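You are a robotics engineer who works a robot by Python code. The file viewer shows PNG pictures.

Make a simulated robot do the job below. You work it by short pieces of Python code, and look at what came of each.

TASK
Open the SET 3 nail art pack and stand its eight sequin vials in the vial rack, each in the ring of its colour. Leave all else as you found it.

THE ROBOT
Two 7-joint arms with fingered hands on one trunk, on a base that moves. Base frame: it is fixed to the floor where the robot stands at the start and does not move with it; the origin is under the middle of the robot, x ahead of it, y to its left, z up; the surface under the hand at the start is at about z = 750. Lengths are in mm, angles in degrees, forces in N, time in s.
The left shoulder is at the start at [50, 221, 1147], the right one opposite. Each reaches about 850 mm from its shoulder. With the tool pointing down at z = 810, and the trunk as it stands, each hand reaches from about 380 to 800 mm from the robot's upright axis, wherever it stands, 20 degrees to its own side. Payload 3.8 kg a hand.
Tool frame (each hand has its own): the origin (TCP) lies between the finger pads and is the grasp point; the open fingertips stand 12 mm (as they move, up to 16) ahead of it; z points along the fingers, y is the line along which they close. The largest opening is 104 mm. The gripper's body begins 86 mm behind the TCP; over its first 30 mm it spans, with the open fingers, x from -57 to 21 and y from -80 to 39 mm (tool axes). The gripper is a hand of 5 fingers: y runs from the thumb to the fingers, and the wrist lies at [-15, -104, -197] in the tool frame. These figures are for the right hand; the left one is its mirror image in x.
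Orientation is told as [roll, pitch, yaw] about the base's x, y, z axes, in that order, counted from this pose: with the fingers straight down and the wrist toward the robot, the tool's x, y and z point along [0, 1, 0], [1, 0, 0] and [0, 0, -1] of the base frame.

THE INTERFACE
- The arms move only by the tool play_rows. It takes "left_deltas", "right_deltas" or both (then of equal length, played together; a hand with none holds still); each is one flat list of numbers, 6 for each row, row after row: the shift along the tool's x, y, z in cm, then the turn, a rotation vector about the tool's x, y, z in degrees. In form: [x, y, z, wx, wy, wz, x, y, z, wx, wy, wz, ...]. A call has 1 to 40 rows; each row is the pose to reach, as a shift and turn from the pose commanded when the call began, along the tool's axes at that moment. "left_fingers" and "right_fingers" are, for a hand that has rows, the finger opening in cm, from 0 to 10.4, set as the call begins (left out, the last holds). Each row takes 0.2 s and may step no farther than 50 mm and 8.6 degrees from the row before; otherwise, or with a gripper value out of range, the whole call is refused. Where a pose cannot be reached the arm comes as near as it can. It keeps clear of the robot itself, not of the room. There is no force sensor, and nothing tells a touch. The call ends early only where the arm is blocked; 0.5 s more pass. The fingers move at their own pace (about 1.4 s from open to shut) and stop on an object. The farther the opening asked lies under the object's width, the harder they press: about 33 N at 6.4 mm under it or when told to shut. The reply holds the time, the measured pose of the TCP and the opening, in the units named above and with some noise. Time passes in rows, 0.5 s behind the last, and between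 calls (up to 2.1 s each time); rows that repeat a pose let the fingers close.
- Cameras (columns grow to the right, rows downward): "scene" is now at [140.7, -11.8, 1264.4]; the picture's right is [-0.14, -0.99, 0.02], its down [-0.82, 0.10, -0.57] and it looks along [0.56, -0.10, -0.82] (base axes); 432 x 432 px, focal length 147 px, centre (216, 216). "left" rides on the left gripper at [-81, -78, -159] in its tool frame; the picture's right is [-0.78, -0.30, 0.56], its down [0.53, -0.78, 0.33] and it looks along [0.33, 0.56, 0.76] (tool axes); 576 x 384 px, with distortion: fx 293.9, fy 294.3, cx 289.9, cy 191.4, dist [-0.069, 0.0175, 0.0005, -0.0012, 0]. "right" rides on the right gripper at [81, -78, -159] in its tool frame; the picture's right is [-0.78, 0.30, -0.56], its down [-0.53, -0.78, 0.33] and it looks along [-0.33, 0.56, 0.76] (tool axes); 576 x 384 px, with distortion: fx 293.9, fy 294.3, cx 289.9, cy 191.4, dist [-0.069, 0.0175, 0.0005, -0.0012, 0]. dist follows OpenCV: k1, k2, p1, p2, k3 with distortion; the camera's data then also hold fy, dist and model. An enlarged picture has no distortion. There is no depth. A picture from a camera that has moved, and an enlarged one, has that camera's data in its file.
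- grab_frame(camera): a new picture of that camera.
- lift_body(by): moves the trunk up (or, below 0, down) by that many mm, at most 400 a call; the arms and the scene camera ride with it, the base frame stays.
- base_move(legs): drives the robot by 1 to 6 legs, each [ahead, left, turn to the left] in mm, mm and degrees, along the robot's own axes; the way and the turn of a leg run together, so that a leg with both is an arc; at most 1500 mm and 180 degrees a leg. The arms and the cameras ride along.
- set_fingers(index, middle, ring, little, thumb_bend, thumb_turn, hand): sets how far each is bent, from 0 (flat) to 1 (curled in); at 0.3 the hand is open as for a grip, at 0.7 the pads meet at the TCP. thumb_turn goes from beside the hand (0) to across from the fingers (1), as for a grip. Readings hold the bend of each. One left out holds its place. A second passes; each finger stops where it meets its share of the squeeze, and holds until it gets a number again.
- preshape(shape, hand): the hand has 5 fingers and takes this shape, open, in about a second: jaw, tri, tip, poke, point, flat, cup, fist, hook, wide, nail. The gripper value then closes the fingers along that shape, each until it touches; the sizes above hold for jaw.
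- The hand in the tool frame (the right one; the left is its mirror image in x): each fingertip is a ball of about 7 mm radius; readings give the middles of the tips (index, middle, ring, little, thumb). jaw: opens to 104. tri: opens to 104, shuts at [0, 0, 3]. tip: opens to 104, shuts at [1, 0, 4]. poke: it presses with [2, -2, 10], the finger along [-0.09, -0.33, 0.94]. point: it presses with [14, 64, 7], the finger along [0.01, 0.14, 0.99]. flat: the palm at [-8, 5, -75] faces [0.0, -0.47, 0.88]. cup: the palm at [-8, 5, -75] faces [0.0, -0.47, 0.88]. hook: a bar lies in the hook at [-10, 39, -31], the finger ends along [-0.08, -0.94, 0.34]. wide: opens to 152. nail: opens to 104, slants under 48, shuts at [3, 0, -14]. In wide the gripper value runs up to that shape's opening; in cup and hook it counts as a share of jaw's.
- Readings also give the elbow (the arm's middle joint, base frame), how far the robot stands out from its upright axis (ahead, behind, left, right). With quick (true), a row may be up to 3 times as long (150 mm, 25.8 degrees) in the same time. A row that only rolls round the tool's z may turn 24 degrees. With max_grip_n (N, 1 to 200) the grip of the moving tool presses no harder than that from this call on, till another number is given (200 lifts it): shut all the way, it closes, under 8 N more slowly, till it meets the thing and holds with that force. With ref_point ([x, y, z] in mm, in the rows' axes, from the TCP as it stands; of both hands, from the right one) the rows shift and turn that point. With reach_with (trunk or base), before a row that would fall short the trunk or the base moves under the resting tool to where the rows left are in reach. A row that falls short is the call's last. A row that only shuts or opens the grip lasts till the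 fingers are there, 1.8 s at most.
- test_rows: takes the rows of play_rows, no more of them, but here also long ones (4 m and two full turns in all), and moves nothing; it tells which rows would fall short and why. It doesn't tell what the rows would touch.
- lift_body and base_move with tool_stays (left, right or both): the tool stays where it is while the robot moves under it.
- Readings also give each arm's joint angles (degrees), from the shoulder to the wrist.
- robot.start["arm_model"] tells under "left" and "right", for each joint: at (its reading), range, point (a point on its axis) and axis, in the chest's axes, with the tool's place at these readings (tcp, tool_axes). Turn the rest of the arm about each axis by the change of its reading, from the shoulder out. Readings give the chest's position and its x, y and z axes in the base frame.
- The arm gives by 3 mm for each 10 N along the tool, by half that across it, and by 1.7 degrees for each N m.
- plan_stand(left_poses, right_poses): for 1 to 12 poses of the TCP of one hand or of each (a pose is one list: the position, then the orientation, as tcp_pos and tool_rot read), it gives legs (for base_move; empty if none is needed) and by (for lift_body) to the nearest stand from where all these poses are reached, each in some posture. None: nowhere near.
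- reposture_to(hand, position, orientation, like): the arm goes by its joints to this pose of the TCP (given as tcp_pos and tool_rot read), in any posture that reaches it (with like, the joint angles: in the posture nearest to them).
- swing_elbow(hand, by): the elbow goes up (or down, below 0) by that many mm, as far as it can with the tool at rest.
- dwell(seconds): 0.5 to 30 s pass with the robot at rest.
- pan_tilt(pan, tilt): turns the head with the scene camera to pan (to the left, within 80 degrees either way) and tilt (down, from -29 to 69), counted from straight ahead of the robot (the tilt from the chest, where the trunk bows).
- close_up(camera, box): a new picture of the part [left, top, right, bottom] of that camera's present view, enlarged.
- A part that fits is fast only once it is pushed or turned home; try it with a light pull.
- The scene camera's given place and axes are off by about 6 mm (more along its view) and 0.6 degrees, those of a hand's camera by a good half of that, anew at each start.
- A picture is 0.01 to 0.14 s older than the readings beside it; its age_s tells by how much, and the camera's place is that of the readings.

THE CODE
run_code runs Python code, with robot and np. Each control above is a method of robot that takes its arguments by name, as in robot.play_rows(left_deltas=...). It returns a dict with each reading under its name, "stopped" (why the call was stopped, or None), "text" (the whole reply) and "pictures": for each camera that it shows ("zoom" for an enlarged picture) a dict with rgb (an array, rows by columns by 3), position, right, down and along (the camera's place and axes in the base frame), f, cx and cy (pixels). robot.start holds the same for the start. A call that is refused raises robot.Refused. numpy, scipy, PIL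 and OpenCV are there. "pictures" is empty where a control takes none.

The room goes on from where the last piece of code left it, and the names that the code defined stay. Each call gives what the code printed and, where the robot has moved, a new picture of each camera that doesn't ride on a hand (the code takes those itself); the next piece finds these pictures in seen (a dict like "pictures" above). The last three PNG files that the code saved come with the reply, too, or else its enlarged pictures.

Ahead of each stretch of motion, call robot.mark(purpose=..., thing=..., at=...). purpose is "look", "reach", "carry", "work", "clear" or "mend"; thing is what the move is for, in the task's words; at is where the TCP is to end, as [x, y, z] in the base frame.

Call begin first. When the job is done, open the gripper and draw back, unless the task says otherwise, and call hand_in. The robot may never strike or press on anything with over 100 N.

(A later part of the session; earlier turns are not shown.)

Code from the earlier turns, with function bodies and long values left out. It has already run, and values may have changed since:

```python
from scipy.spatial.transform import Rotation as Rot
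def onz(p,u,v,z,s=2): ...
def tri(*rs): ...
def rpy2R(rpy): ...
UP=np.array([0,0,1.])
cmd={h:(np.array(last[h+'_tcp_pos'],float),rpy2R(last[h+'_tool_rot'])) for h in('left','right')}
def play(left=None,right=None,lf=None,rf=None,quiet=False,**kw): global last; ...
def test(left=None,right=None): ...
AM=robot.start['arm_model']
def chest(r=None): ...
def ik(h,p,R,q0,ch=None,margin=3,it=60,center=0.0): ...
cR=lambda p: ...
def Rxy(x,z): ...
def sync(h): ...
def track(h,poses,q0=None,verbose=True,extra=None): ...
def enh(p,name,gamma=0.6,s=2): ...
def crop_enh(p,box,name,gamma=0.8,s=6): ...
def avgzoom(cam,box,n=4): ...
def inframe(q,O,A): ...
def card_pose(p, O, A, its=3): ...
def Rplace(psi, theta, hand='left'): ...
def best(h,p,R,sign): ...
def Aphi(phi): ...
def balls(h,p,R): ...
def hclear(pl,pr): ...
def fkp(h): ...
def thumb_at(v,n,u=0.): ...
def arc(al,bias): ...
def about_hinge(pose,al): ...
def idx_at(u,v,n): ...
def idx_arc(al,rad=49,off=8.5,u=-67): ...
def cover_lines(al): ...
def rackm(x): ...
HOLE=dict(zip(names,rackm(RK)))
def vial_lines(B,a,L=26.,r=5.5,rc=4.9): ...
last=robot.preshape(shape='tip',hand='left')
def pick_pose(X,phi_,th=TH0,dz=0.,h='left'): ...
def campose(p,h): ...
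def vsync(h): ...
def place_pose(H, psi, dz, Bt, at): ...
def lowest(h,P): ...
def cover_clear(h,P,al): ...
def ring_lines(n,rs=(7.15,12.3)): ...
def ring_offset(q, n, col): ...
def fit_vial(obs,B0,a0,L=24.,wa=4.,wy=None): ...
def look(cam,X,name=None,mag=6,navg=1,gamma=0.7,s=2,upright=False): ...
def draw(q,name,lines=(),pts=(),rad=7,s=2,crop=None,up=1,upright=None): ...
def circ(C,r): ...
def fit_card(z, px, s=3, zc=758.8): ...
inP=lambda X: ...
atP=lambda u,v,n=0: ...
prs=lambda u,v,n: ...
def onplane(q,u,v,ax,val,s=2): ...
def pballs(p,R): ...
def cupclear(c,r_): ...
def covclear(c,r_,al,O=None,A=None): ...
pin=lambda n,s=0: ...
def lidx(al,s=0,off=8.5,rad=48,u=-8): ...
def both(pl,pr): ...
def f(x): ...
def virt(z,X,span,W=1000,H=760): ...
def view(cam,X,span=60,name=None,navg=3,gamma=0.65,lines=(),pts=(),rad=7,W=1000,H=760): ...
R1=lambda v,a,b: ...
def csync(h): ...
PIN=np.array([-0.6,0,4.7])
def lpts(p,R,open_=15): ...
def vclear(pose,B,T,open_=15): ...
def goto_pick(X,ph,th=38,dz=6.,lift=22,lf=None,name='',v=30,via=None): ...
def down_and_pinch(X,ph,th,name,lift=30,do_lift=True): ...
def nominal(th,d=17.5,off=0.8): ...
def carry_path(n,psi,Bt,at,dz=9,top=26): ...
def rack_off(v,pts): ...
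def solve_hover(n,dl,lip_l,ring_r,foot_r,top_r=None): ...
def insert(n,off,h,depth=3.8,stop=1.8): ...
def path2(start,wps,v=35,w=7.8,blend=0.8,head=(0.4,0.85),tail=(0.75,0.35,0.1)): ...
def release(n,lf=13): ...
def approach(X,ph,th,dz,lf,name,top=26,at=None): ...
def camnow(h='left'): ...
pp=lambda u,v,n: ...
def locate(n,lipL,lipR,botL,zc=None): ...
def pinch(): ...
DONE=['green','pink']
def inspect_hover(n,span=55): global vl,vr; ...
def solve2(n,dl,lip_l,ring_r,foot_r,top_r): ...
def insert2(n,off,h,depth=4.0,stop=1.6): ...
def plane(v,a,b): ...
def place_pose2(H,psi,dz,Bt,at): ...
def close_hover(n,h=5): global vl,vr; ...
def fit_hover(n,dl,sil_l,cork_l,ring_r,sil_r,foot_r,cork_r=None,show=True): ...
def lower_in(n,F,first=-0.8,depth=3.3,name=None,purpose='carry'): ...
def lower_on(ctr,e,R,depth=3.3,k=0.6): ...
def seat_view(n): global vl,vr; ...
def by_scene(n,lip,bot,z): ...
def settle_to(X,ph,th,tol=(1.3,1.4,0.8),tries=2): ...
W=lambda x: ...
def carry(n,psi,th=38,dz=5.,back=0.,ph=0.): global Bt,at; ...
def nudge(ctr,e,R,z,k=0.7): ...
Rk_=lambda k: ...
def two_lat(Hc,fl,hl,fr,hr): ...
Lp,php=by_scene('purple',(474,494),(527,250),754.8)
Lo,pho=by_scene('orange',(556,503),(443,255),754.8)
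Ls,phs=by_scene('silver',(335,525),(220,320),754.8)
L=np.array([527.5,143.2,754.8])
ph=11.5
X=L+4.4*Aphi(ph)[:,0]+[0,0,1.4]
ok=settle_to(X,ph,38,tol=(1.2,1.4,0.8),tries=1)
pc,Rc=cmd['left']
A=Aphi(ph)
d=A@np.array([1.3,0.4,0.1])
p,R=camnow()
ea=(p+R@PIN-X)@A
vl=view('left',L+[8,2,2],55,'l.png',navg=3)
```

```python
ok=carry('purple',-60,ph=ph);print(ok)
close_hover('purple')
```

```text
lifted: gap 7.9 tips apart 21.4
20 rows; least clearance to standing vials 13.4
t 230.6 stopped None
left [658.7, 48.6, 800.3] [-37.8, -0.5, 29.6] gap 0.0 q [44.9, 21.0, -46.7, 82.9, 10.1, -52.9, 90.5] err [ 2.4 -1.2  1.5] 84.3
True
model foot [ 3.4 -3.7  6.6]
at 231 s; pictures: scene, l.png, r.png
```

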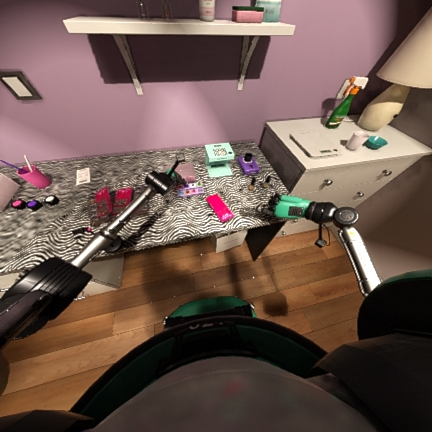

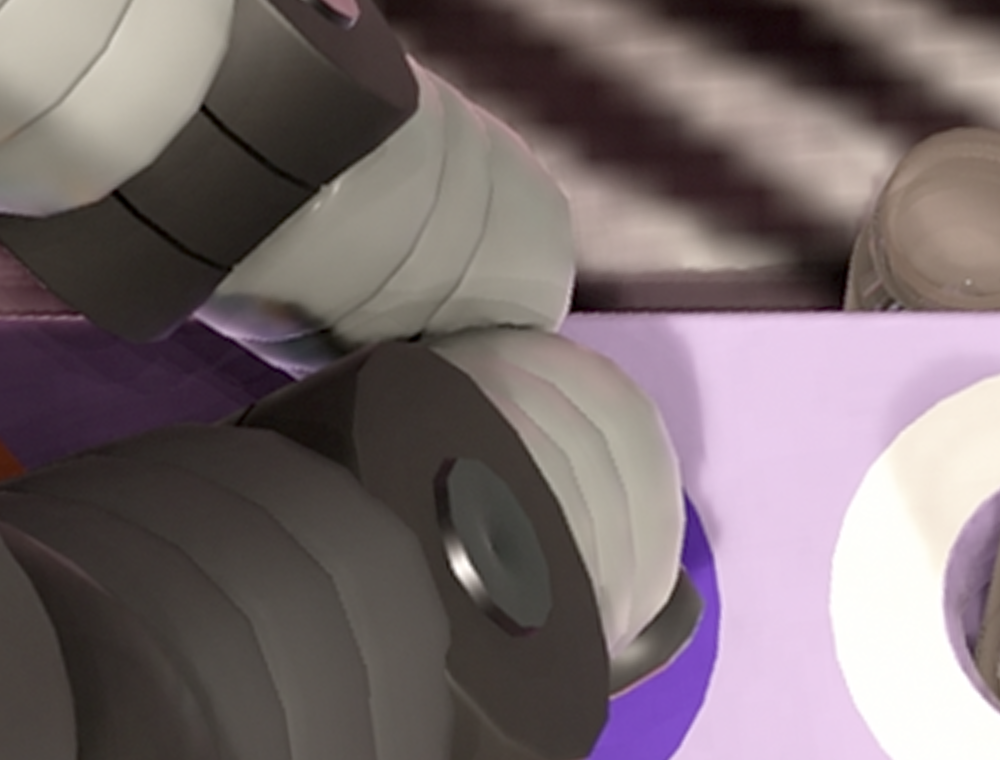

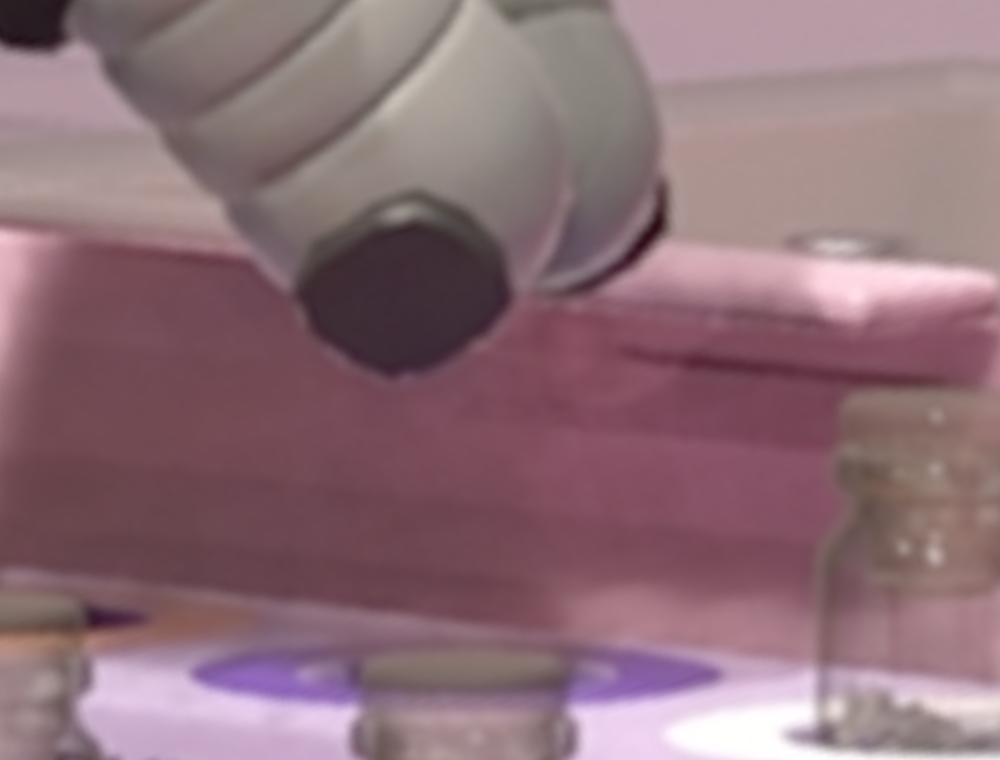

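```python
vs=view('scene',[560,100,755],330,'s.png',navg=8)
vr=view('right',[560,100,765],260,'r.png',navg=8)
p=robot.grab_frame(camera='left')['pictures']['left']
from PIL import Image
Image.fromarray((255*(p['rgb']/255.)**0.7).astype(np.uint8)).resize((1152,768),Image.LANCZOS).save('l.png')
```

```text
at 231 s; pictures: s.png, r.png, l.png
```

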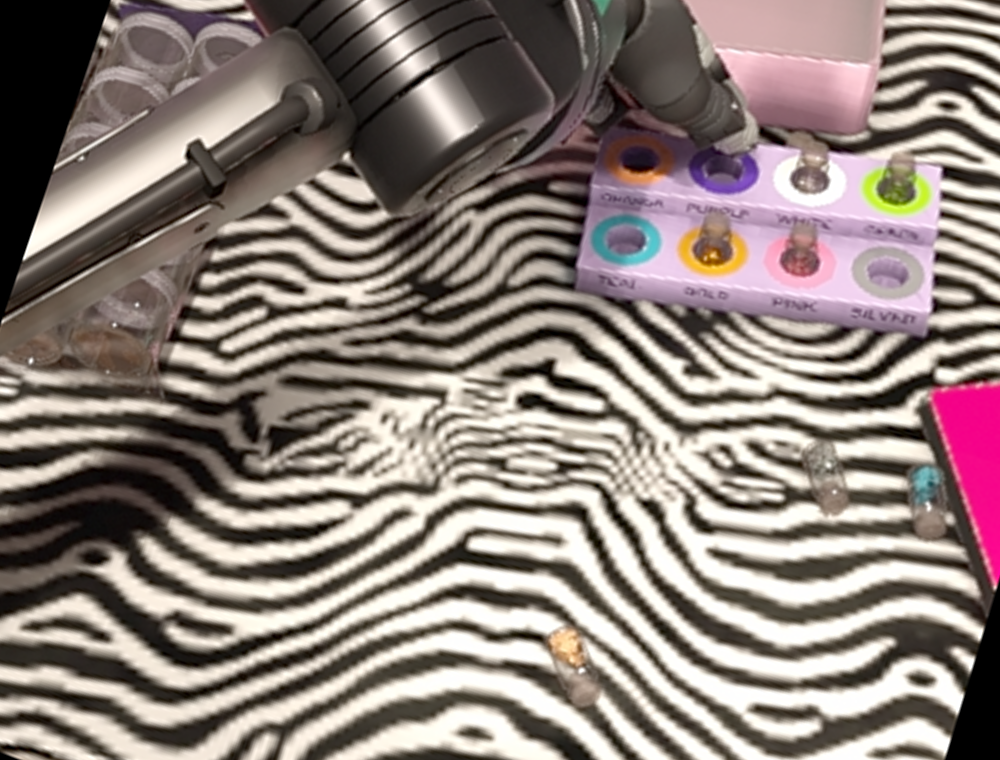

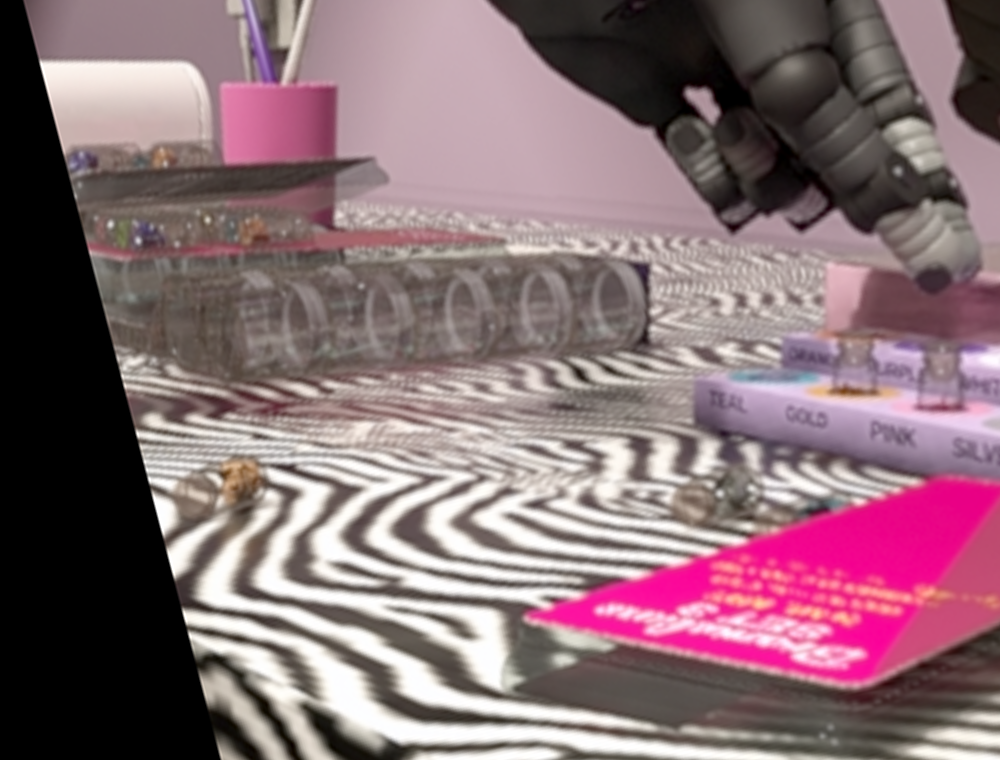

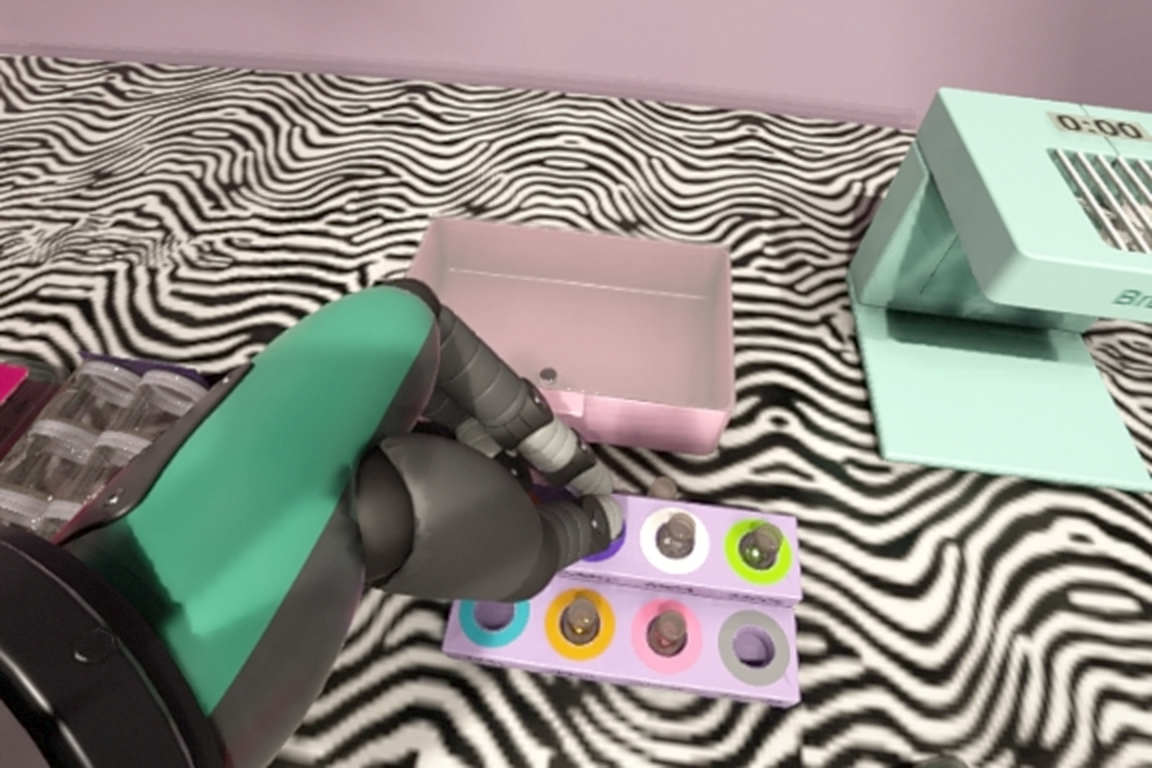

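```python
C=np.array([682,22,768.])
vl=view('left',C,70,'l.png',navg=4);vs=view('scene',C,70,'s.png',navg=10);vr=view('right',C,90,'r.png',navg=8)
print(vl['position'],vs['position'],vr['position'])
```

```text
[574.81343808  35.02508671 973.33411457] [ 141.23646666   -8.50197308 1268.12030353] [ 289.01881876 -369.89788027  846.07491628]
at 231 s; pictures: l.png, s.png, r.png
```

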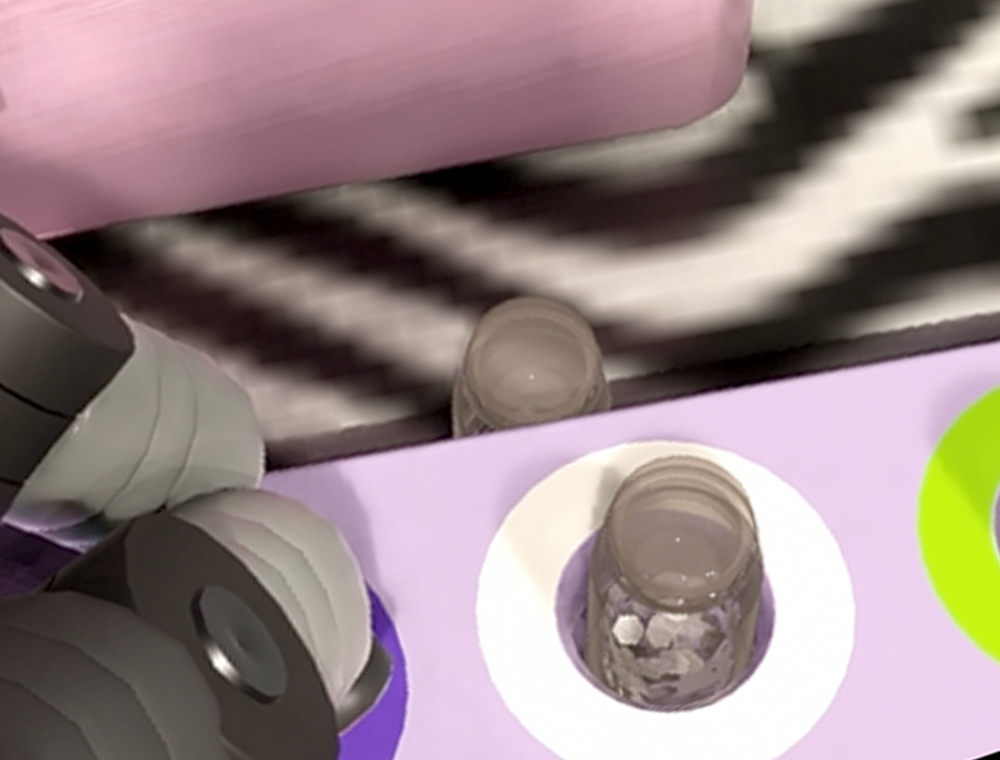

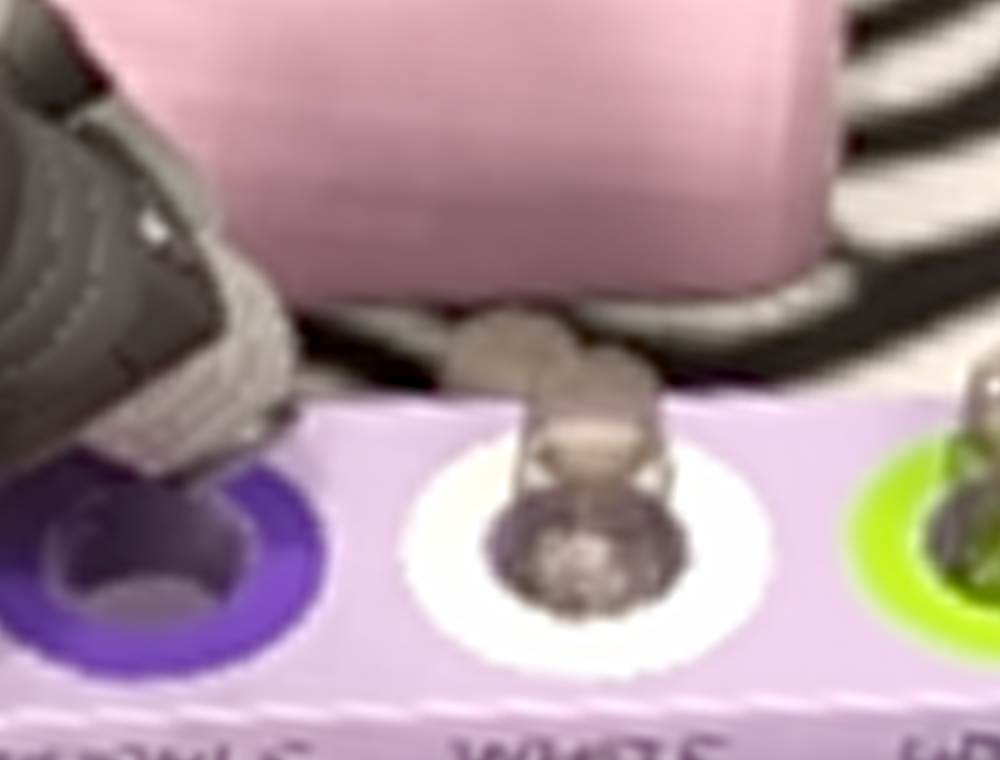

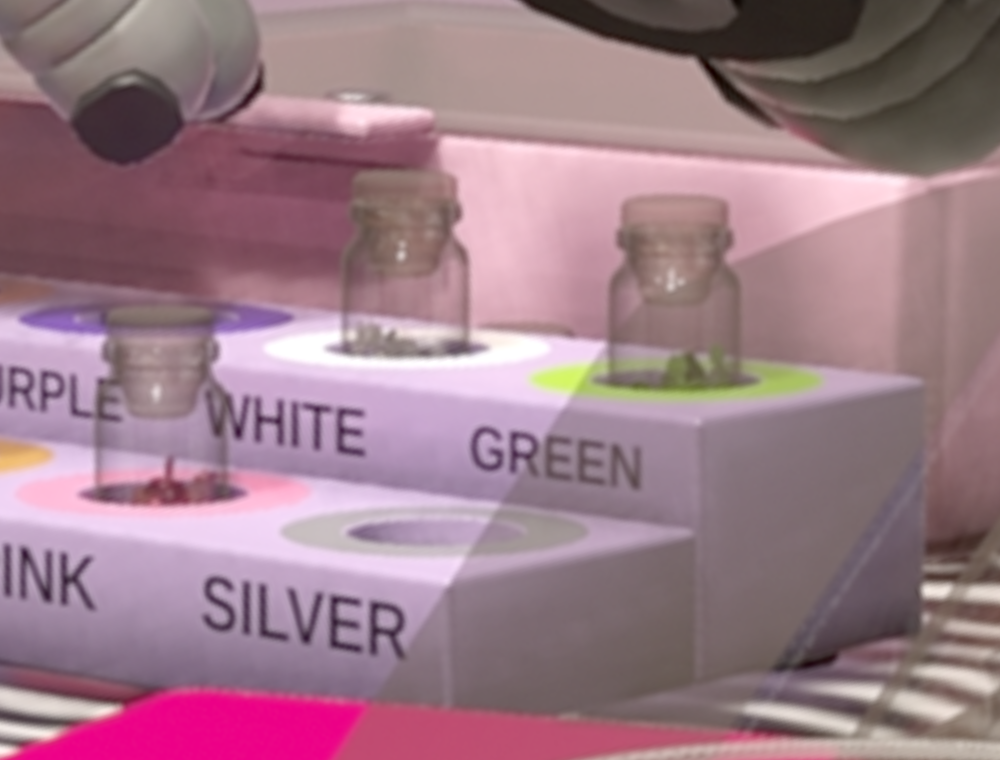

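```python
T,e=tri(R1(vl,533,350),R1(vr,521,329));print('top',T,e)
Tw,e=tri(R1(vl,686,516),R1(vr,404,177));print('white top',Tw,e)
dl=rack_off(vl,[('white',12.5,[(478,615),(855,600),(665,441)]),('white',7.15,[(556,620),(775,615),(667,712)])])
for uv in [(270,470),(620,407),(995,342)]: print('back edge',onz(vl,*uv,773.4,1).round(1))
for z in (772,773,774): print('top by left',onz(vl,533,350,z,1).round(1), 'dia',np.linalg.norm(onz(vl,470,352,z,1)-onz(vl,597,345,z,1)).round(2))
for uv in [(55,238),(400,175),(690,123),(742,85)]: print('box foot',onz(vl,*uv,749.3,1).round(1))
print('white ring centre',onz(vl,666,614,773.4,1).round(1))
vl2=view('left',[715,40,775],130,'l.png',navg=4);vr2=view('right',[715,40,780],130,'r.png',navg=8);vs2=view('scene',[715,40,775],140,'s.png',navg=8)
```

```text
top [681.8  19.5 772.7] [0.3, 0.3]
white top [660.7  12.8 788.5] [0.3, 0.3]
rack off [ 1.2  -1.67] rms 0.07
back edge [674.2  38.5 773.4]
back edge [676.1  14.5 773.4]
back edge [678.  -11.7 773.4]
top by left [681.9  19.7 772. ] dia 8.78
top by left [681.4  19.8 773. ] dia 8.74
top by left [680.9  19.8 774. ] dia 8.69
box foot [708.4  53.8 749.3]
box foot [710.8  26.4 749.3]
box foot [712.8   3.  749.3]
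box foot [715.9  -1.7 749.3]
white ring centre [660.6  13.6 773.4]
at 231 s; pictures: l.png, r.png, s.png
```

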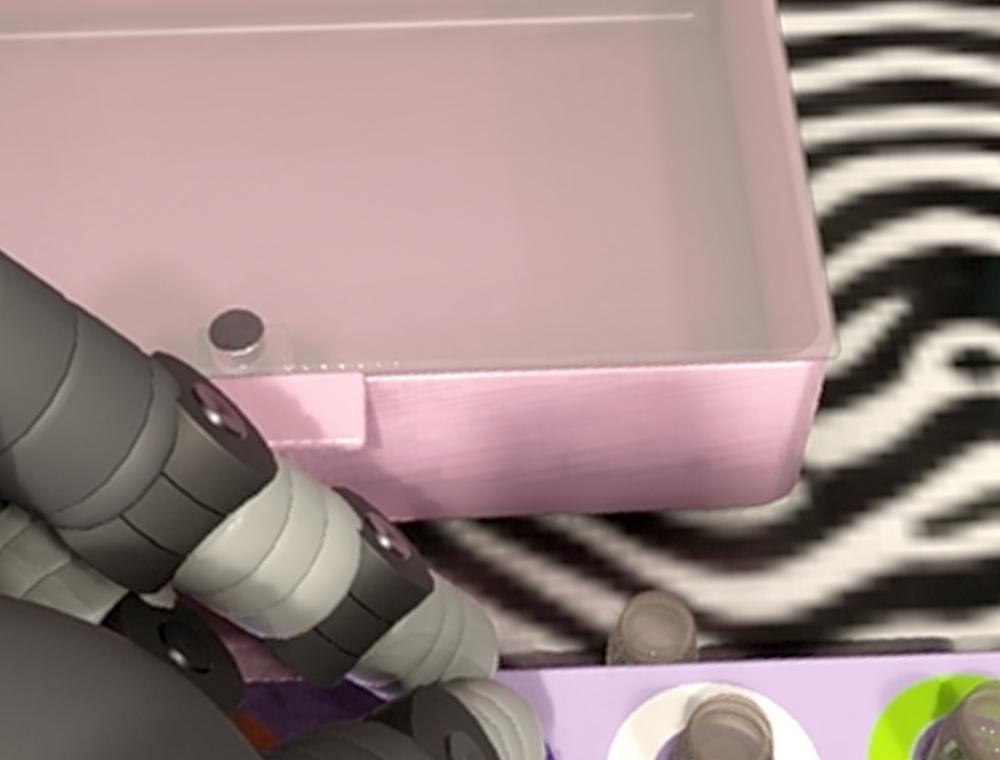

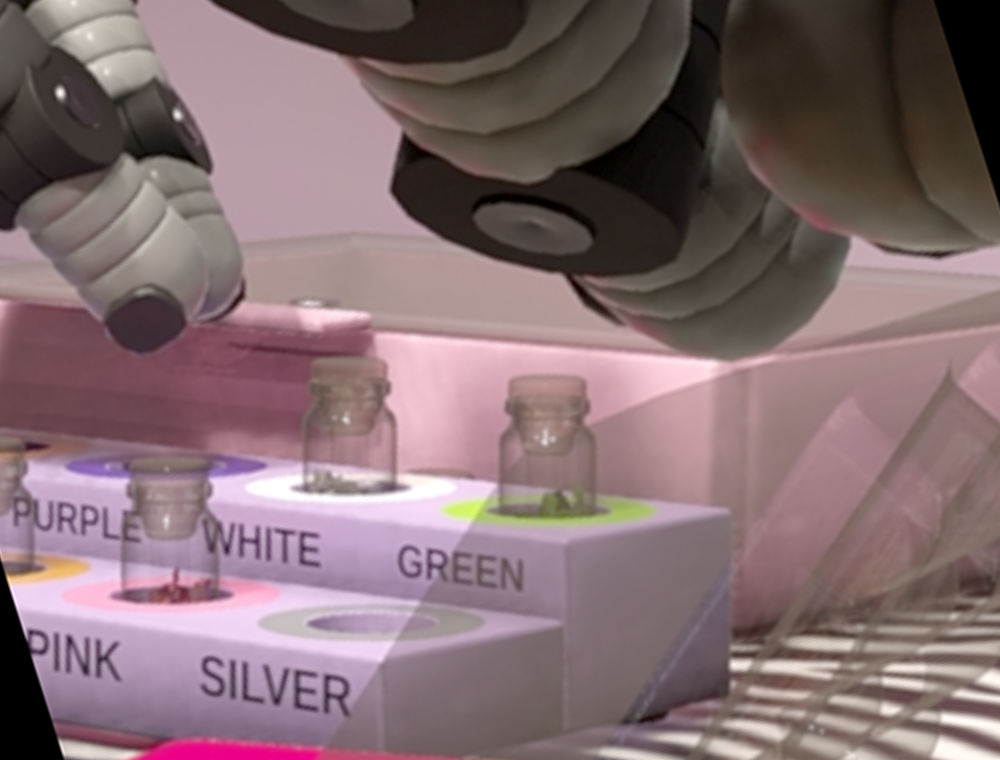

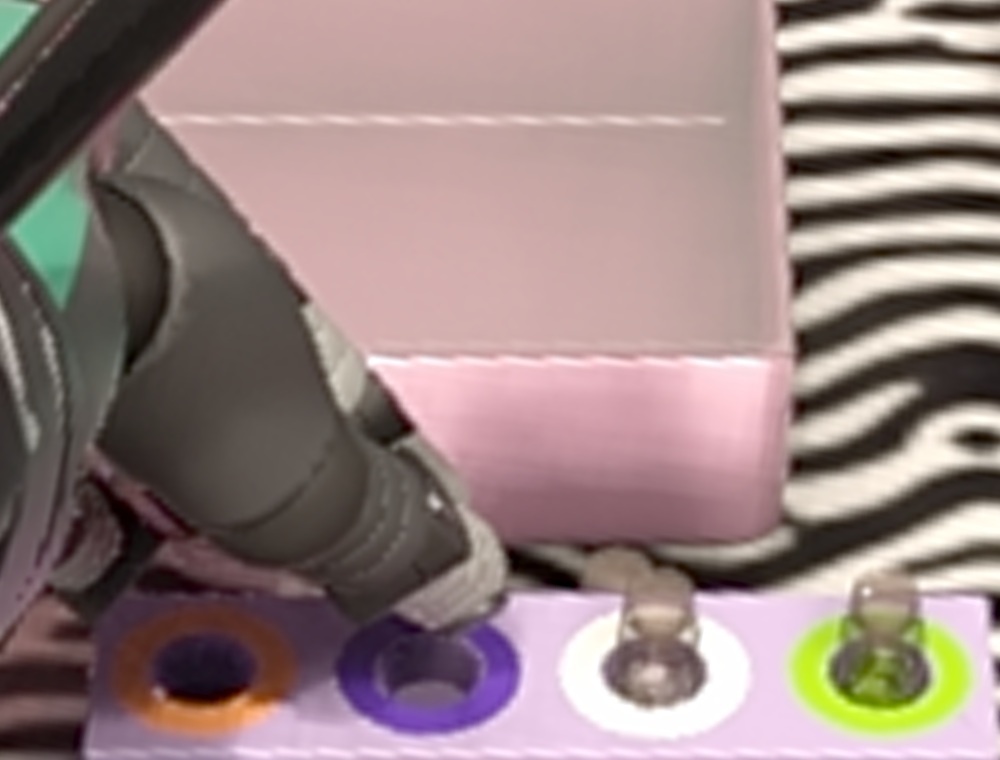

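```python
print('box corner',tri(R1(vl2,822,358),R1(vr2,735,362)),'knob',tri(R1(vl2,237,328),R1(vr2,315,301)))
print('latch',[onz(vl2,*uv,788,1).round(1) for uv in [(365,373),(365,443),(270,445)]])
AW=Aphi(4.8)   # x: away from the wall
W0=np.array([676.1,14.5,773.4])
VP=np.array([681.6,19.7,772.7]);print('vial from wall',(VP-W0)@AW)
def Rdown(head,tilt=0.):
    A=Aphi(head);t=np.radians(tilt);z=-np.cos(t)*UP+np.sin(t)*A[:,0];x=np.cos(t)*A[:,0]+np.sin(t)*UP
    return np.stack([x,np.cross(z,x),z],1)
def boxclear(c,r_,lo,hi):
    x=(c-W0)@AW;D=np.linalg.norm(x-np.clip(x,lo,hi),axis=1)-r_;return D
def clr(p,R,op=17):
    c,r_,ids=lpts(p,R,op);ids=np.array(ids);o={}
    for n,lo,hi in (('rack',[-30,-45,-25],[0,76,0]),('box',[35,-20,-25],[130,115,15]),('latch',[24,24,10],[36,66,15])):
        D=boxclear(c,r_,np.array(lo),np.array(hi));o[n]=(round(float(D.min()),1),int(ids[D.argmin()]))
    o['vials']=min(vclear((p,R),HOLE[k]+[1.2,-1.7,0],HOLE[k]+[1.2,-1.7,15.5],op) for k in DONE)
    return o
for tilt in (-10,-5,0,5):
    R=Rdown(4.8,tilt);p=VP+AW[:,0]*1.3+[0,0,-4.3]-R@PIN;print(tilt,p.round(1),clr(p,R))
R=Rdown(4.8,-3);p=VP+AW[:,0]*1.3+[0,0,-4.3]-R@PIN
pc,Rc=cmd['left'];P=path2((pc,Rc),[(pc+[6,-4,16],Rot.from_matrix([Rc,R]).mean([0.7,0.3]).as_matrix()),(p+[3,0,36],Rot.from_matrix([Rc,R]).mean([0.05,0.95]).as_matrix()),(p+[2.5,0,12],R)],v=[30,30,14],w=8.2,blend=1.0)
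print(len(P));_=track('left',P[::3]+[P[-1]],extra=clr);test(left=P)
```

```text
box corner (array([713.5,  -0.8, 785. ]), [0.8, 0.8]) knob (array([712.5,  72.3, 788.2]), [0.2, 0.2])
latch [array([706.2,  56.1, 788. ]), array([696. ,  55.3, 788. ]), array([695.3,  66.5, 788. ])]
vial from wall [ 5.91583551  4.72153473 -0.7       ]
-10 [684.3  19.9 772.9] {'rack': (-0.6, 3), 'box': (8.9, 6), 'latch': (1.8, 4), 'vials': (11.6, 1)}
-5 [683.9  19.9 773. ] {'rack': (-0.6, 3), 'box': (11.9, 6), 'latch': (3.5, 4), 'vials': (9.8, 1)}
0 [683.5  19.9 773.1] {'rack': (-0.6, 3), 'box': (14.8, 6), 'latch': (5.2, 4), 'vials': (8.0, 1)}
5 [683.1  19.8 773.1] {'rack': (-1.0, 0), 'box': (17.5, 11), 'latch': (6.9, 4), 'vials': (6.0, 1)}
19
[657.  49. 801.] q [ 45.  22. -47.  83.  13. -51.  87.] e 0.0 0.0 elb [234. 309. 936.] wr [502. 118. 947.] cam [570.  41. 975.] {'rack': (15.9, 3), 'box': (27.3, 1), 'latch': (18.2, 0), 'vials': (12.8, 3)}
[662.  45. 813.] q [ 54.  27. -54.  78.  36. -41.  59.] e 0.0 0.0 elb [257. 333. 970.] wr [530. 150. 961.] cam [564.  51. 981.] {'rack': (26.7, 3), 'box': (30.3, 0), 'latch': (22.3, 0), 'vials': (23.6, 3)}
[669.  39. 813.] q [ 64.  26. -63.  66.  70. -36.  15.] e 0.0 0.0 elb [ 285.  325. 1004.] wr [572. 168. 968.] cam [565.  62. 976.] {'rack': (25.5, 3), 'box': (27.8, 0), 'latch': (21.6, 0), 'vials': (21.2, 3)}
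[675.  32. 812.] q [ 70.  16. -59.  45.  90. -48. -29.] e 0.0 0.0 elb [ 311.  275. 1022.] wr [620. 170. 979.] cam [573.  75. 972.] {'rack': (23.7, 3), 'box': (25.3, 0), 'latch': (24.7, 0), 'vials': (19.1, 3)}
[682.  25. 810.] q [ 82.  -4. -56.   5.  97. -64. -69.] e 22.6 0.9 elb [ 333.  175. 1082.] wr [649. 151. 989.] cam [589.  85. 971.] {'rack': (23.0, 3), 'box': (23.3, 0), 'latch': (21.1, 3), 'vials': (19.6, 3)}
[686.  20. 800.] q [ 82.  -6. -60.   5.  95. -73. -82.] e 60.6 2.2 elb [ 331.  163. 1082.] wr [646. 128. 991.] cam [606.  91. 963.] {'rack': (16.1, 3), 'box': (18.4, 0), 'latch': (8.9, 3), 'vials': (16.5, 0)}
[686.  20. 785.] q [ 81.  -7. -61.   5.  95. -73. -84.] e 67.9 2.4 elb [ 329.  162. 1075.] wr [642. 125. 978.] cam [607.  92. 948.] {'rack': (4.2, 3), 'box': (15.4, 4), 'latch': (5.6, 3), 'vials': (12.9, 1)}
[686.  20. 785.] q [ 81.  -6. -62.   5.  95. -73. -84.] e 67.9 2.3 elb [ 329.  162. 1075.] wr [642. 125. 978.] cam [607.  92. 948.] {'rack': (4.2, 3), 'box': (15.4, 4), 'latch': (5.6, 3), 'vials': (12.9, 1)}
left hand would fall short: row 13, 14, 15, 16, 17, 18, 19 (row 13: the arm is stretched; short by 4.0 mm and 8.0 degrees; the last pose is in reach with the trunk moved by -200.0 mm; with reach_with the robot looks for a place from which the rows are in reach)
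left fingertips at the last pose, as now bent (base frame): [[685.0, 14.0, 784.0], [698.0, 24.0, 835.0], [714.0, 28.0, 842.0], [726.0, 30.0, 849.0], [686.0, 26.0, 785.0]]
at 231 s; pictures: scene
```

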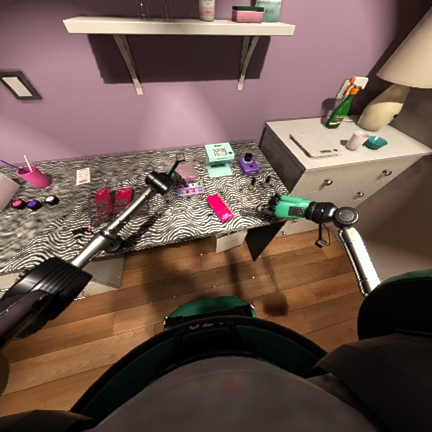

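```python
print({k:v for k,v in last.items() if k not in('pictures','text') and not k.startswith(('left','right'))})
B0=rpy2R([0,0,0])
def R2rpy(R): return Rot.from_matrix(R@B0.T).as_euler('xyz',degrees=True)
def P6(x): return [float(v) for v in x[0]]+[float(v) for v in R2rpy(x[1])]
print(P6(cmd['left']))
R=Rdown(4.8,0);pk=(VP+AW[:,0]*1.3+[0,0,-4.3]-R@PIN,R);pk2=(pk[0]+[0,0,35],R)
r=robot.plan_stand(left_poses=[P6(pk),P6(pk2)]);print(r['text'])
po=pick_pose(Lo+4.4*Aphi(pho)[:,0],pho,38,1);ps=pick_pose(Ls+4.4*Aphi(phs)[:,0],phs,38,1)
r=robot.plan_stand(left_poses=[P6(pk),P6(pk2),P6(po),P6(ps)]);print(r['text'])
```

```text
{'stopped': None, 'clock': 230.6, 'trunk travel left (down, up)': [-225.0, 231.0], 'robot x, y, heading': [0.9, -0.2, 0.3], 'stands out': [687.0, 316.0, 384.0, 453.0], 'chest position': [11.5, -0.6, 1152.0], 'chest axes': [[0.99, 0.0, -0.1413], [0.0, 1.0, 0.0001], [0.1413, -0.0001, 0.99]], 'head pan, tilt': [-8.1, 47.5]}
[656.3173153828023, 49.80652514371539, 798.7592536567563, -73.71064317817398, 73.16236759726905, 40.27974091412747]
legs: [[150.0, -75.0, 0.0]]
by: -200.0
legs: [[150.0, 0.0, 0.0], [0.0, 0.0, -30.0]]
by: 0.0
at 231 s; pictures: scene
```

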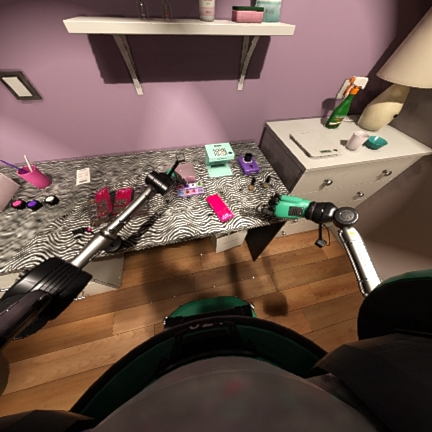

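```python
R0=np.array([[0,1,0],[1,0,0],[0,0,-1.]]).T; B0=rpy2R([0,0,0]); print(np.round(P6(cmd['left']),1))
print(np.round(P6(pk),1))
r=robot.plan_stand(left_poses=[P6(pk),P6(pk2)]);print(r['text'])
r=robot.plan_stand(left_poses=[P6(pk),P6(pk2),P6(po),P6(ps)]);print(r['text'])
print(AM['left']['range'])
```

```text
[656.3  49.8 798.8 -38.   -0.   30. ]
[683.5  19.9 773.1   0.    0.  -85.2]
legs: [[75.0, 0.0, 0.0]]
by: -200.0
legs: [[225.0, -75.0, 0.0]]
by: 0.0
[[-66.0, 170.0], [-23.0, 147.0], [-147.0, 147.0], [2.0, 144.0], [-164.0, 164.0], [-115.0, 115.0], [-172.0, 172.0]]
at 231 s; pictures: scene
```

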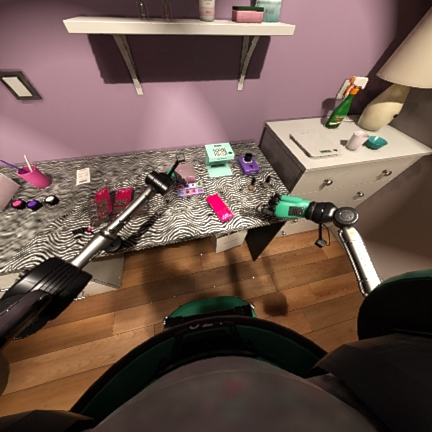

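```python
cp,cR=chest()
def chs(dx,dy,dth,dz=0):
    Rz=Rot.from_euler('z',dth,degrees=True).as_matrix();return (Rz@cp+[dx,dy,dz],Rz@cR)
def best(h,pose,ch,q0s):
    o=[]
    for q0 in q0s:
        q,e,a,J=ik(h,pose[0],pose[1],q0,ch,center=0.05,it=100);o.append((round(e+a,1),q.round(),J[3].round()))
    return min(o,key=lambda x:x[0])
for mv in [(80,0,0),(120,0,0),(150,0,0),(0,0,-20),(0,0,-30),(40,0,-20),(60,0,-20),(60,0,-15),(80,0,-15),(100,0,-10),(60,0,0,-100)]:
    ch=chs(*mv);print(mv,'pk',best('left',pk,ch,[[70,30,-70,50,90,-50,-60]]),'| silver',best('left',ps,ch,[[55,50,-85,110,0,-24,12]])[:2],'| orange',best('left',po,ch,[[55,50,-85,110,0,-24,12]])[:2])
p=robot.grab_frame(camera='scene')['pictures']['scene']
z=robot.close_up(camera='scene',box=[0,190,400,420])['pictures']['zoom']
Image.fromarray((255*(z['rgb']/255.)**0.5).astype(np.uint8)).resize((z['rgb'].shape[1]*2,z['rgb'].shape[0]*2),Image.LANCZOS).save('s.png');print(z['rgb'].shape);zb=z
```

```text
(80, 0, 0) pk (np.float64(0.0), array([ 72.,  13., -68.,  46.,  95., -64., -66.]), array([ 396.,  262., 1027.])) | silver (np.float64(0.0), array([ 43.,  31., -82., 112., -19., -60.,  10.])) | orange (np.float64(0.0), array([ 28.,  39., -81., 126., -34., -73.,  15.]))
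(120, 0, 0) pk (np.float64(0.0), array([ 68.,  23., -70.,  65.,  92., -61., -56.]), array([ 419.,  307., 1016.])) | silver (np.float64(0.0), array([ 38.,  32., -83., 118., -24., -64.,  10.])) | orange (np.float64(0.0), array([ 22.,  40., -83., 130., -40., -76.,  15.]))
(150, 0, 0) pk (np.float64(0.0), array([ 66.,  28., -72.,  75.,  90., -59., -50.]), array([ 437.,  332., 1012.])) | silver (np.float64(0.0), array([ 34.,  33., -84., 121., -28., -67.,  10.])) | orange (np.float64(0.0), array([ 18.,  40., -84., 132., -46., -77.,  15.]))
(0, 0, -20) pk (np.float64(0.0), array([ 69.,  34., -61.,  44., 100., -64., -70.]), array([ 389.,  243., 1035.])) | silver (np.float64(0.0), array([ 41.,  50., -73., 115., -16., -60.,  21.])) | orange (np.float64(0.0), array([ 27.,  56., -72., 129., -28., -76.,  28.]))
(0, 0, -30) pk (np.float64(0.0), array([ 60.,  54., -58.,  61., 105., -60., -65.]), array([ 405.,  275., 1040.])) | silver (np.float64(0.0), array([ 33.,  62., -68., 121., -19., -63.,  30.])) | orange (np.float64(0.0), array([ 20.,  65., -69., 134., -30., -81.,  38.]))
(40, 0, -20) pk (np.float64(0.0), array([ 64.,  43., -62.,  63.,  99., -60., -60.]), array([ 412.,  292., 1029.])) | silver (np.float64(0.0), array([ 36.,  50., -73., 120., -20., -65.,  22.])) | orange (np.float64(0.0), array([ 22.,  55., -73., 132., -34., -80.,  29.]))
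(60, 0, -20) pk (np.float64(0.0), array([ 62.,  47., -63.,  71.,  99., -58., -57.]), array([ 424.,  310., 1030.])) | silver (np.float64(0.0), array([ 34.,  50., -74., 122., -23., -67.,  22.])) | orange (np.float64(0.0), array([ 19.,  54., -74., 134., -37., -82.,  28.]))
(60, 0, -15) pk (np.float64(0.0), array([ 65.,  38., -64.,  64.,  97., -60., -59.]), array([ 415.,  298., 1024.])) | silver (np.float64(0.0), array([ 37.,  45., -76., 119., -21., -65.,  18.])) | orange (np.float64(0.0), array([ 22.,  50., -76., 132., -36., -80.,  25.]))
(80, 0, -15) pk (np.float64(0.0), array([ 64.,  42., -65.,  71.,  96., -58., -55.]), array([ 427.,  316., 1024.])) | silver (np.float64(0.0), array([ 35.,  45., -76., 122., -24., -67.,  19.])) | orange (np.float64(0.0), array([ 20.,  50., -76., 133., -39., -81.,  25.]))
(100, 0, -10) pk (np.float64(0.0), array([ 65.,  36., -67.,  72.,  94., -59., -54.]), array([ 429.,  320., 1020.])) | silver (np.float64(0.0), array([ 36.,  41., -78., 121., -25., -67.,  15.])) | orange (np.float64(0.0), array([ 20.,  46., -79., 132., -41., -80.,  21.]))
(60, 0, 0, -100) pk (np.float64(0.0), array([ 81.,  14., -67.,  47.,  96., -72., -60.]), array([391., 264., 972.])) | silver (np.float64(0.0), array([ 58.,  33., -82., 122.,  -2., -70.,   7.])) | orange (np.float64(0.0), array([ 44.,  40., -81., 139., -17., -85.,  10.]))
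(432, 432, 3)
at 231 s; pictures: s.png
```

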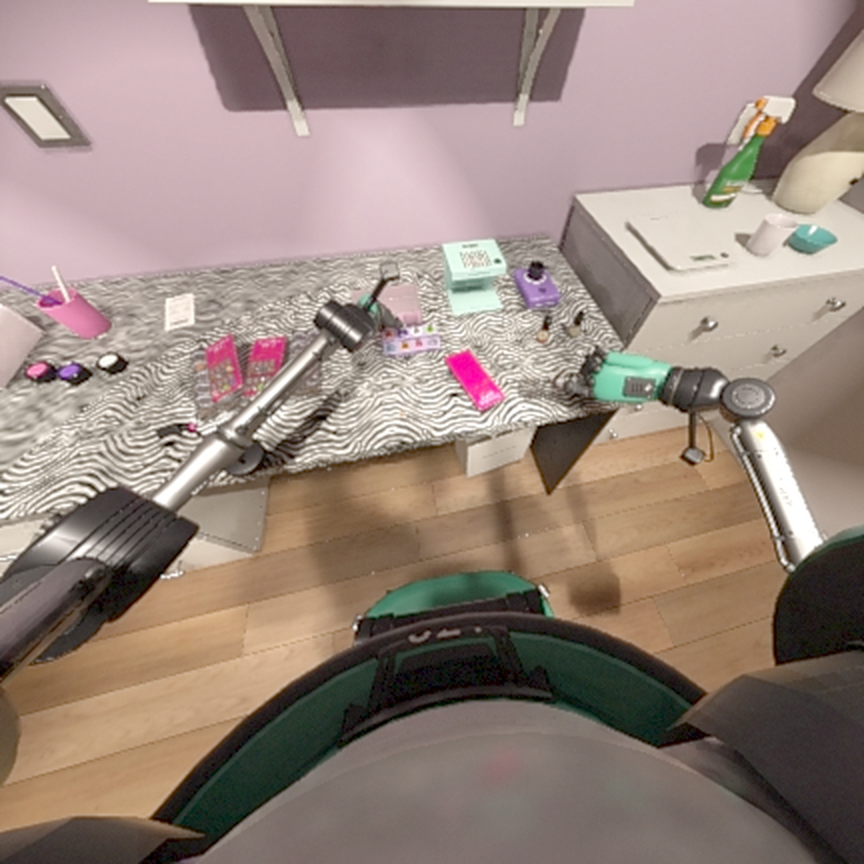

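```python
for z in (0,250,500,700): print('robot front at z',z,onz(zb,470,573,z,2).round(),onz(zb,548,590,z,2).round(),onz(zb,357,620,z,2).round())
for n,uv in (('bin',(470,475)),('bin',(525,460)),('panel',(549,493)),('pedestal',(262,552))): print(n,onz(zb,*uv,0,2).round())
print('desk edge',onz(zb,400,455,749,2).round(),onz(zb,560,421,749,2).round())
print(robot.start.keys());print(robot.start.get('stands out'))
for mv in [(110,0,0)]:
    ch=chs(*mv);print('right stays',best('right',cmd['right'],ch,[last['right_joint angles']]),last['right_joint angles'],last['right_elbow'])
    print('left stays',best('left',cmd['left'],ch,[last['left_joint angles']]))
```

```text
robot front at z 0 [259. -64.   0.] [ 171. -322.    0.] [176. 319.   0.]
robot front at z 250 [235. -54. 250.] [ 165. -260.  250.] [169. 254. 250.]
robot front at z 500 [212. -43. 500.] [ 159. -199.  500.] [162. 188. 500.]
robot front at z 700 [193. -35. 700.] [ 154. -150.  700.] [157. 136. 700.]
bin [ 612. -116.    0.]
bin [ 647. -359.    0.]
panel [ 496. -420.    0.]
pedestal [427. 665.   0.]
desk edge [385.  62. 749.] [ 415. -238.  749.]
dict_keys(['stopped', 'text', 'clock', 'left_tcp_pos', 'left_tool_rot', 'left_finger_gap', 'left_shape', 'left_bend', 'left_fingertips', 'left_joint angles', 'left_elbow', 'right_tcp_pos', 'right_tool_rot', 'right_finger_gap', 'right_shape', 'right_bend', 'right_fingertips', 'right_joint angles', 'right_elbow', 'trunk travel left (down, up)', 'robot x, y, heading', 'stands out', 'chest position', 'chest axes', 'head pan, tilt', 'pictures', 'arm_model'])
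[646.0, 316.0, 346.0, 569.0]
right stays (np.float64(0.0), array([-36.,  16.,  32., 134., -88.,  60.,  41.]), array([ -15., -316.,  931.])) [-13.7, 26.3, 19.9, 119.8, -96.7, 56.8, 52.3] [-20.7, -357.9, 898.4]
left stays (np.float64(0.0), array([ 29.,  30., -45., 109.,   2., -62.,  98.]), array([273., 349., 908.]))
at 231 s; pictures: none, as the robot has not moved
```

```python
ph=pho;L=Lo+[2.2,1.2,0];X=L+4.4*Aphi(ph)[:,0]+[0,0,0.6]
p,R=csync('left');tg=pick_pose(X,ph,38,9.0);Rm_=Rot.from_matrix([R,tg[1]])
w=[(p+[-22,0,26],Rm_.mean([0.85,0.15]).as_matrix()),(np.array([545,50,822.]),Rm_.mean([0.45,0.55]).as_matrix()),(tg[0]+[8,2,20],Rm_.mean([0.06,0.94]).as_matrix()),tg]
P=path2((p,R),w,v=[30,35,35,14],w=8.2,blend=1.0)
print(len(P),min(min(vclear(x,HOLE[k]+[1.5,-1,0],HOLE[k]+[1.5,-1,15.5],17)[0] for k in DONE) for x in P))
_=track('left',P[::3]+[P[-1]],extra=lambda p,R:(lambda c,r_,i:(round(float((c[:,2]-r_).min()),1),covclear(c,r_,122)))(*lpts(p,R,17)));r=test(left=P)
```

```text
19 17.8
[651.  47. 809.] q [ 45.  22. -47.  86.  10. -55.  88.] e 0.0 0.0 elb [233. 309. 934.] wr [494. 108. 956.] cam [563.  31. 982.] (796.9, (139, 21))
[612.  47. 825.] q [ 46.  28. -54.  97.   8. -61.  76.] e 0.0 0.0 elb [231. 337. 946.] wr [455.  97. 977.] cam [504.   3. 981.] (809.9, (146, 21))
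[576.  49. 824.] q [ 48.  33. -61. 105.   4. -64.  63.] e 0.0 0.0 elb [230. 356. 957.] wr [417.  86. 977.] cam [444. -14. 952.] (806.3, (153, 0))
[539.  50. 819.] q [ 50.  36. -69. 112.  -1. -67.  49.] e 0.0 0.0 elb [228. 369. 966.] wr [375.  75. 969.] cam [383. -16. 914.] (801.9, (154, 7))
[498.  50. 802.] q [ 50.  38. -78. 117.  -8. -69.  34.] e 0.0 0.0 elb [222. 377. 966.] wr [327.  66. 945.] cam [322.  -3. 865.] (787.5, (151, 14))
[462.  49. 782.] q [ 48.  39. -85. 120. -17. -70.  21.] e 0.0 0.0 elb [212. 379. 959.] wr [284.  61. 916.] cam [274.  19. 819.] (769.9, (148, 14))
[455.  47. 768.] q [ 45.  38. -84. 118. -20. -69.  18.] e 0.0 0.0 elb [202. 377. 949.] wr [276.  59. 901.] cam [265.  22. 802.] (756.6, (145, 17))
[455.  47. 768.] q [ 42.  38. -82. 118. -20. -68.  16.] e 0.0 0.0 elb [195. 376. 943.] wr [276.  59. 901.] cam [265.  22. 802.] (756.6, (145, 17))
every row is in reach
left fingertips at the last pose, as now bent (base frame): [[459.0, 46.0, 765.0], [426.0, 36.0, 805.0], [427.0, 40.0, 822.0], [428.0, 42.0, 836.0], [453.0, 56.0, 767.0]]
at 231 s; pictures: scene
```

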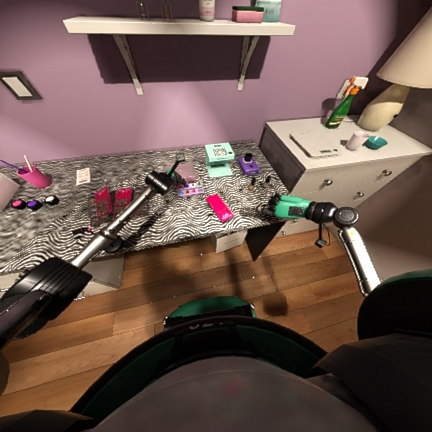

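```python
robot.mark(purpose='reach',thing='orange sequin vial',at=[float(x) for x in pick_pose(X,ph,38,0)[0]])
r=play(left=P,lf=16)
p,R=camnow();print('pinch err',((p+R@PIN-X)@Aphi(ph)).round(1))
vl=view('left',L+[7,4,3],55,'l.png',navg=3);vr=view('right',L+[7,4,3],60,'r.png',navg=8)
```

```text
t 234.9 stopped None
left [454.7, 49.6, 769.3] [51.8, -0.4, -58.2] gap 14.0 q [54.3, 38.4, -93.5, 118.8, -17.3, -70.9, 25.3] err [-0.6  2.3  1.5] 0.5
pinch err [-0.1  1.2 10. ]
at 235 s; pictures: scene, l.png, r.png
```

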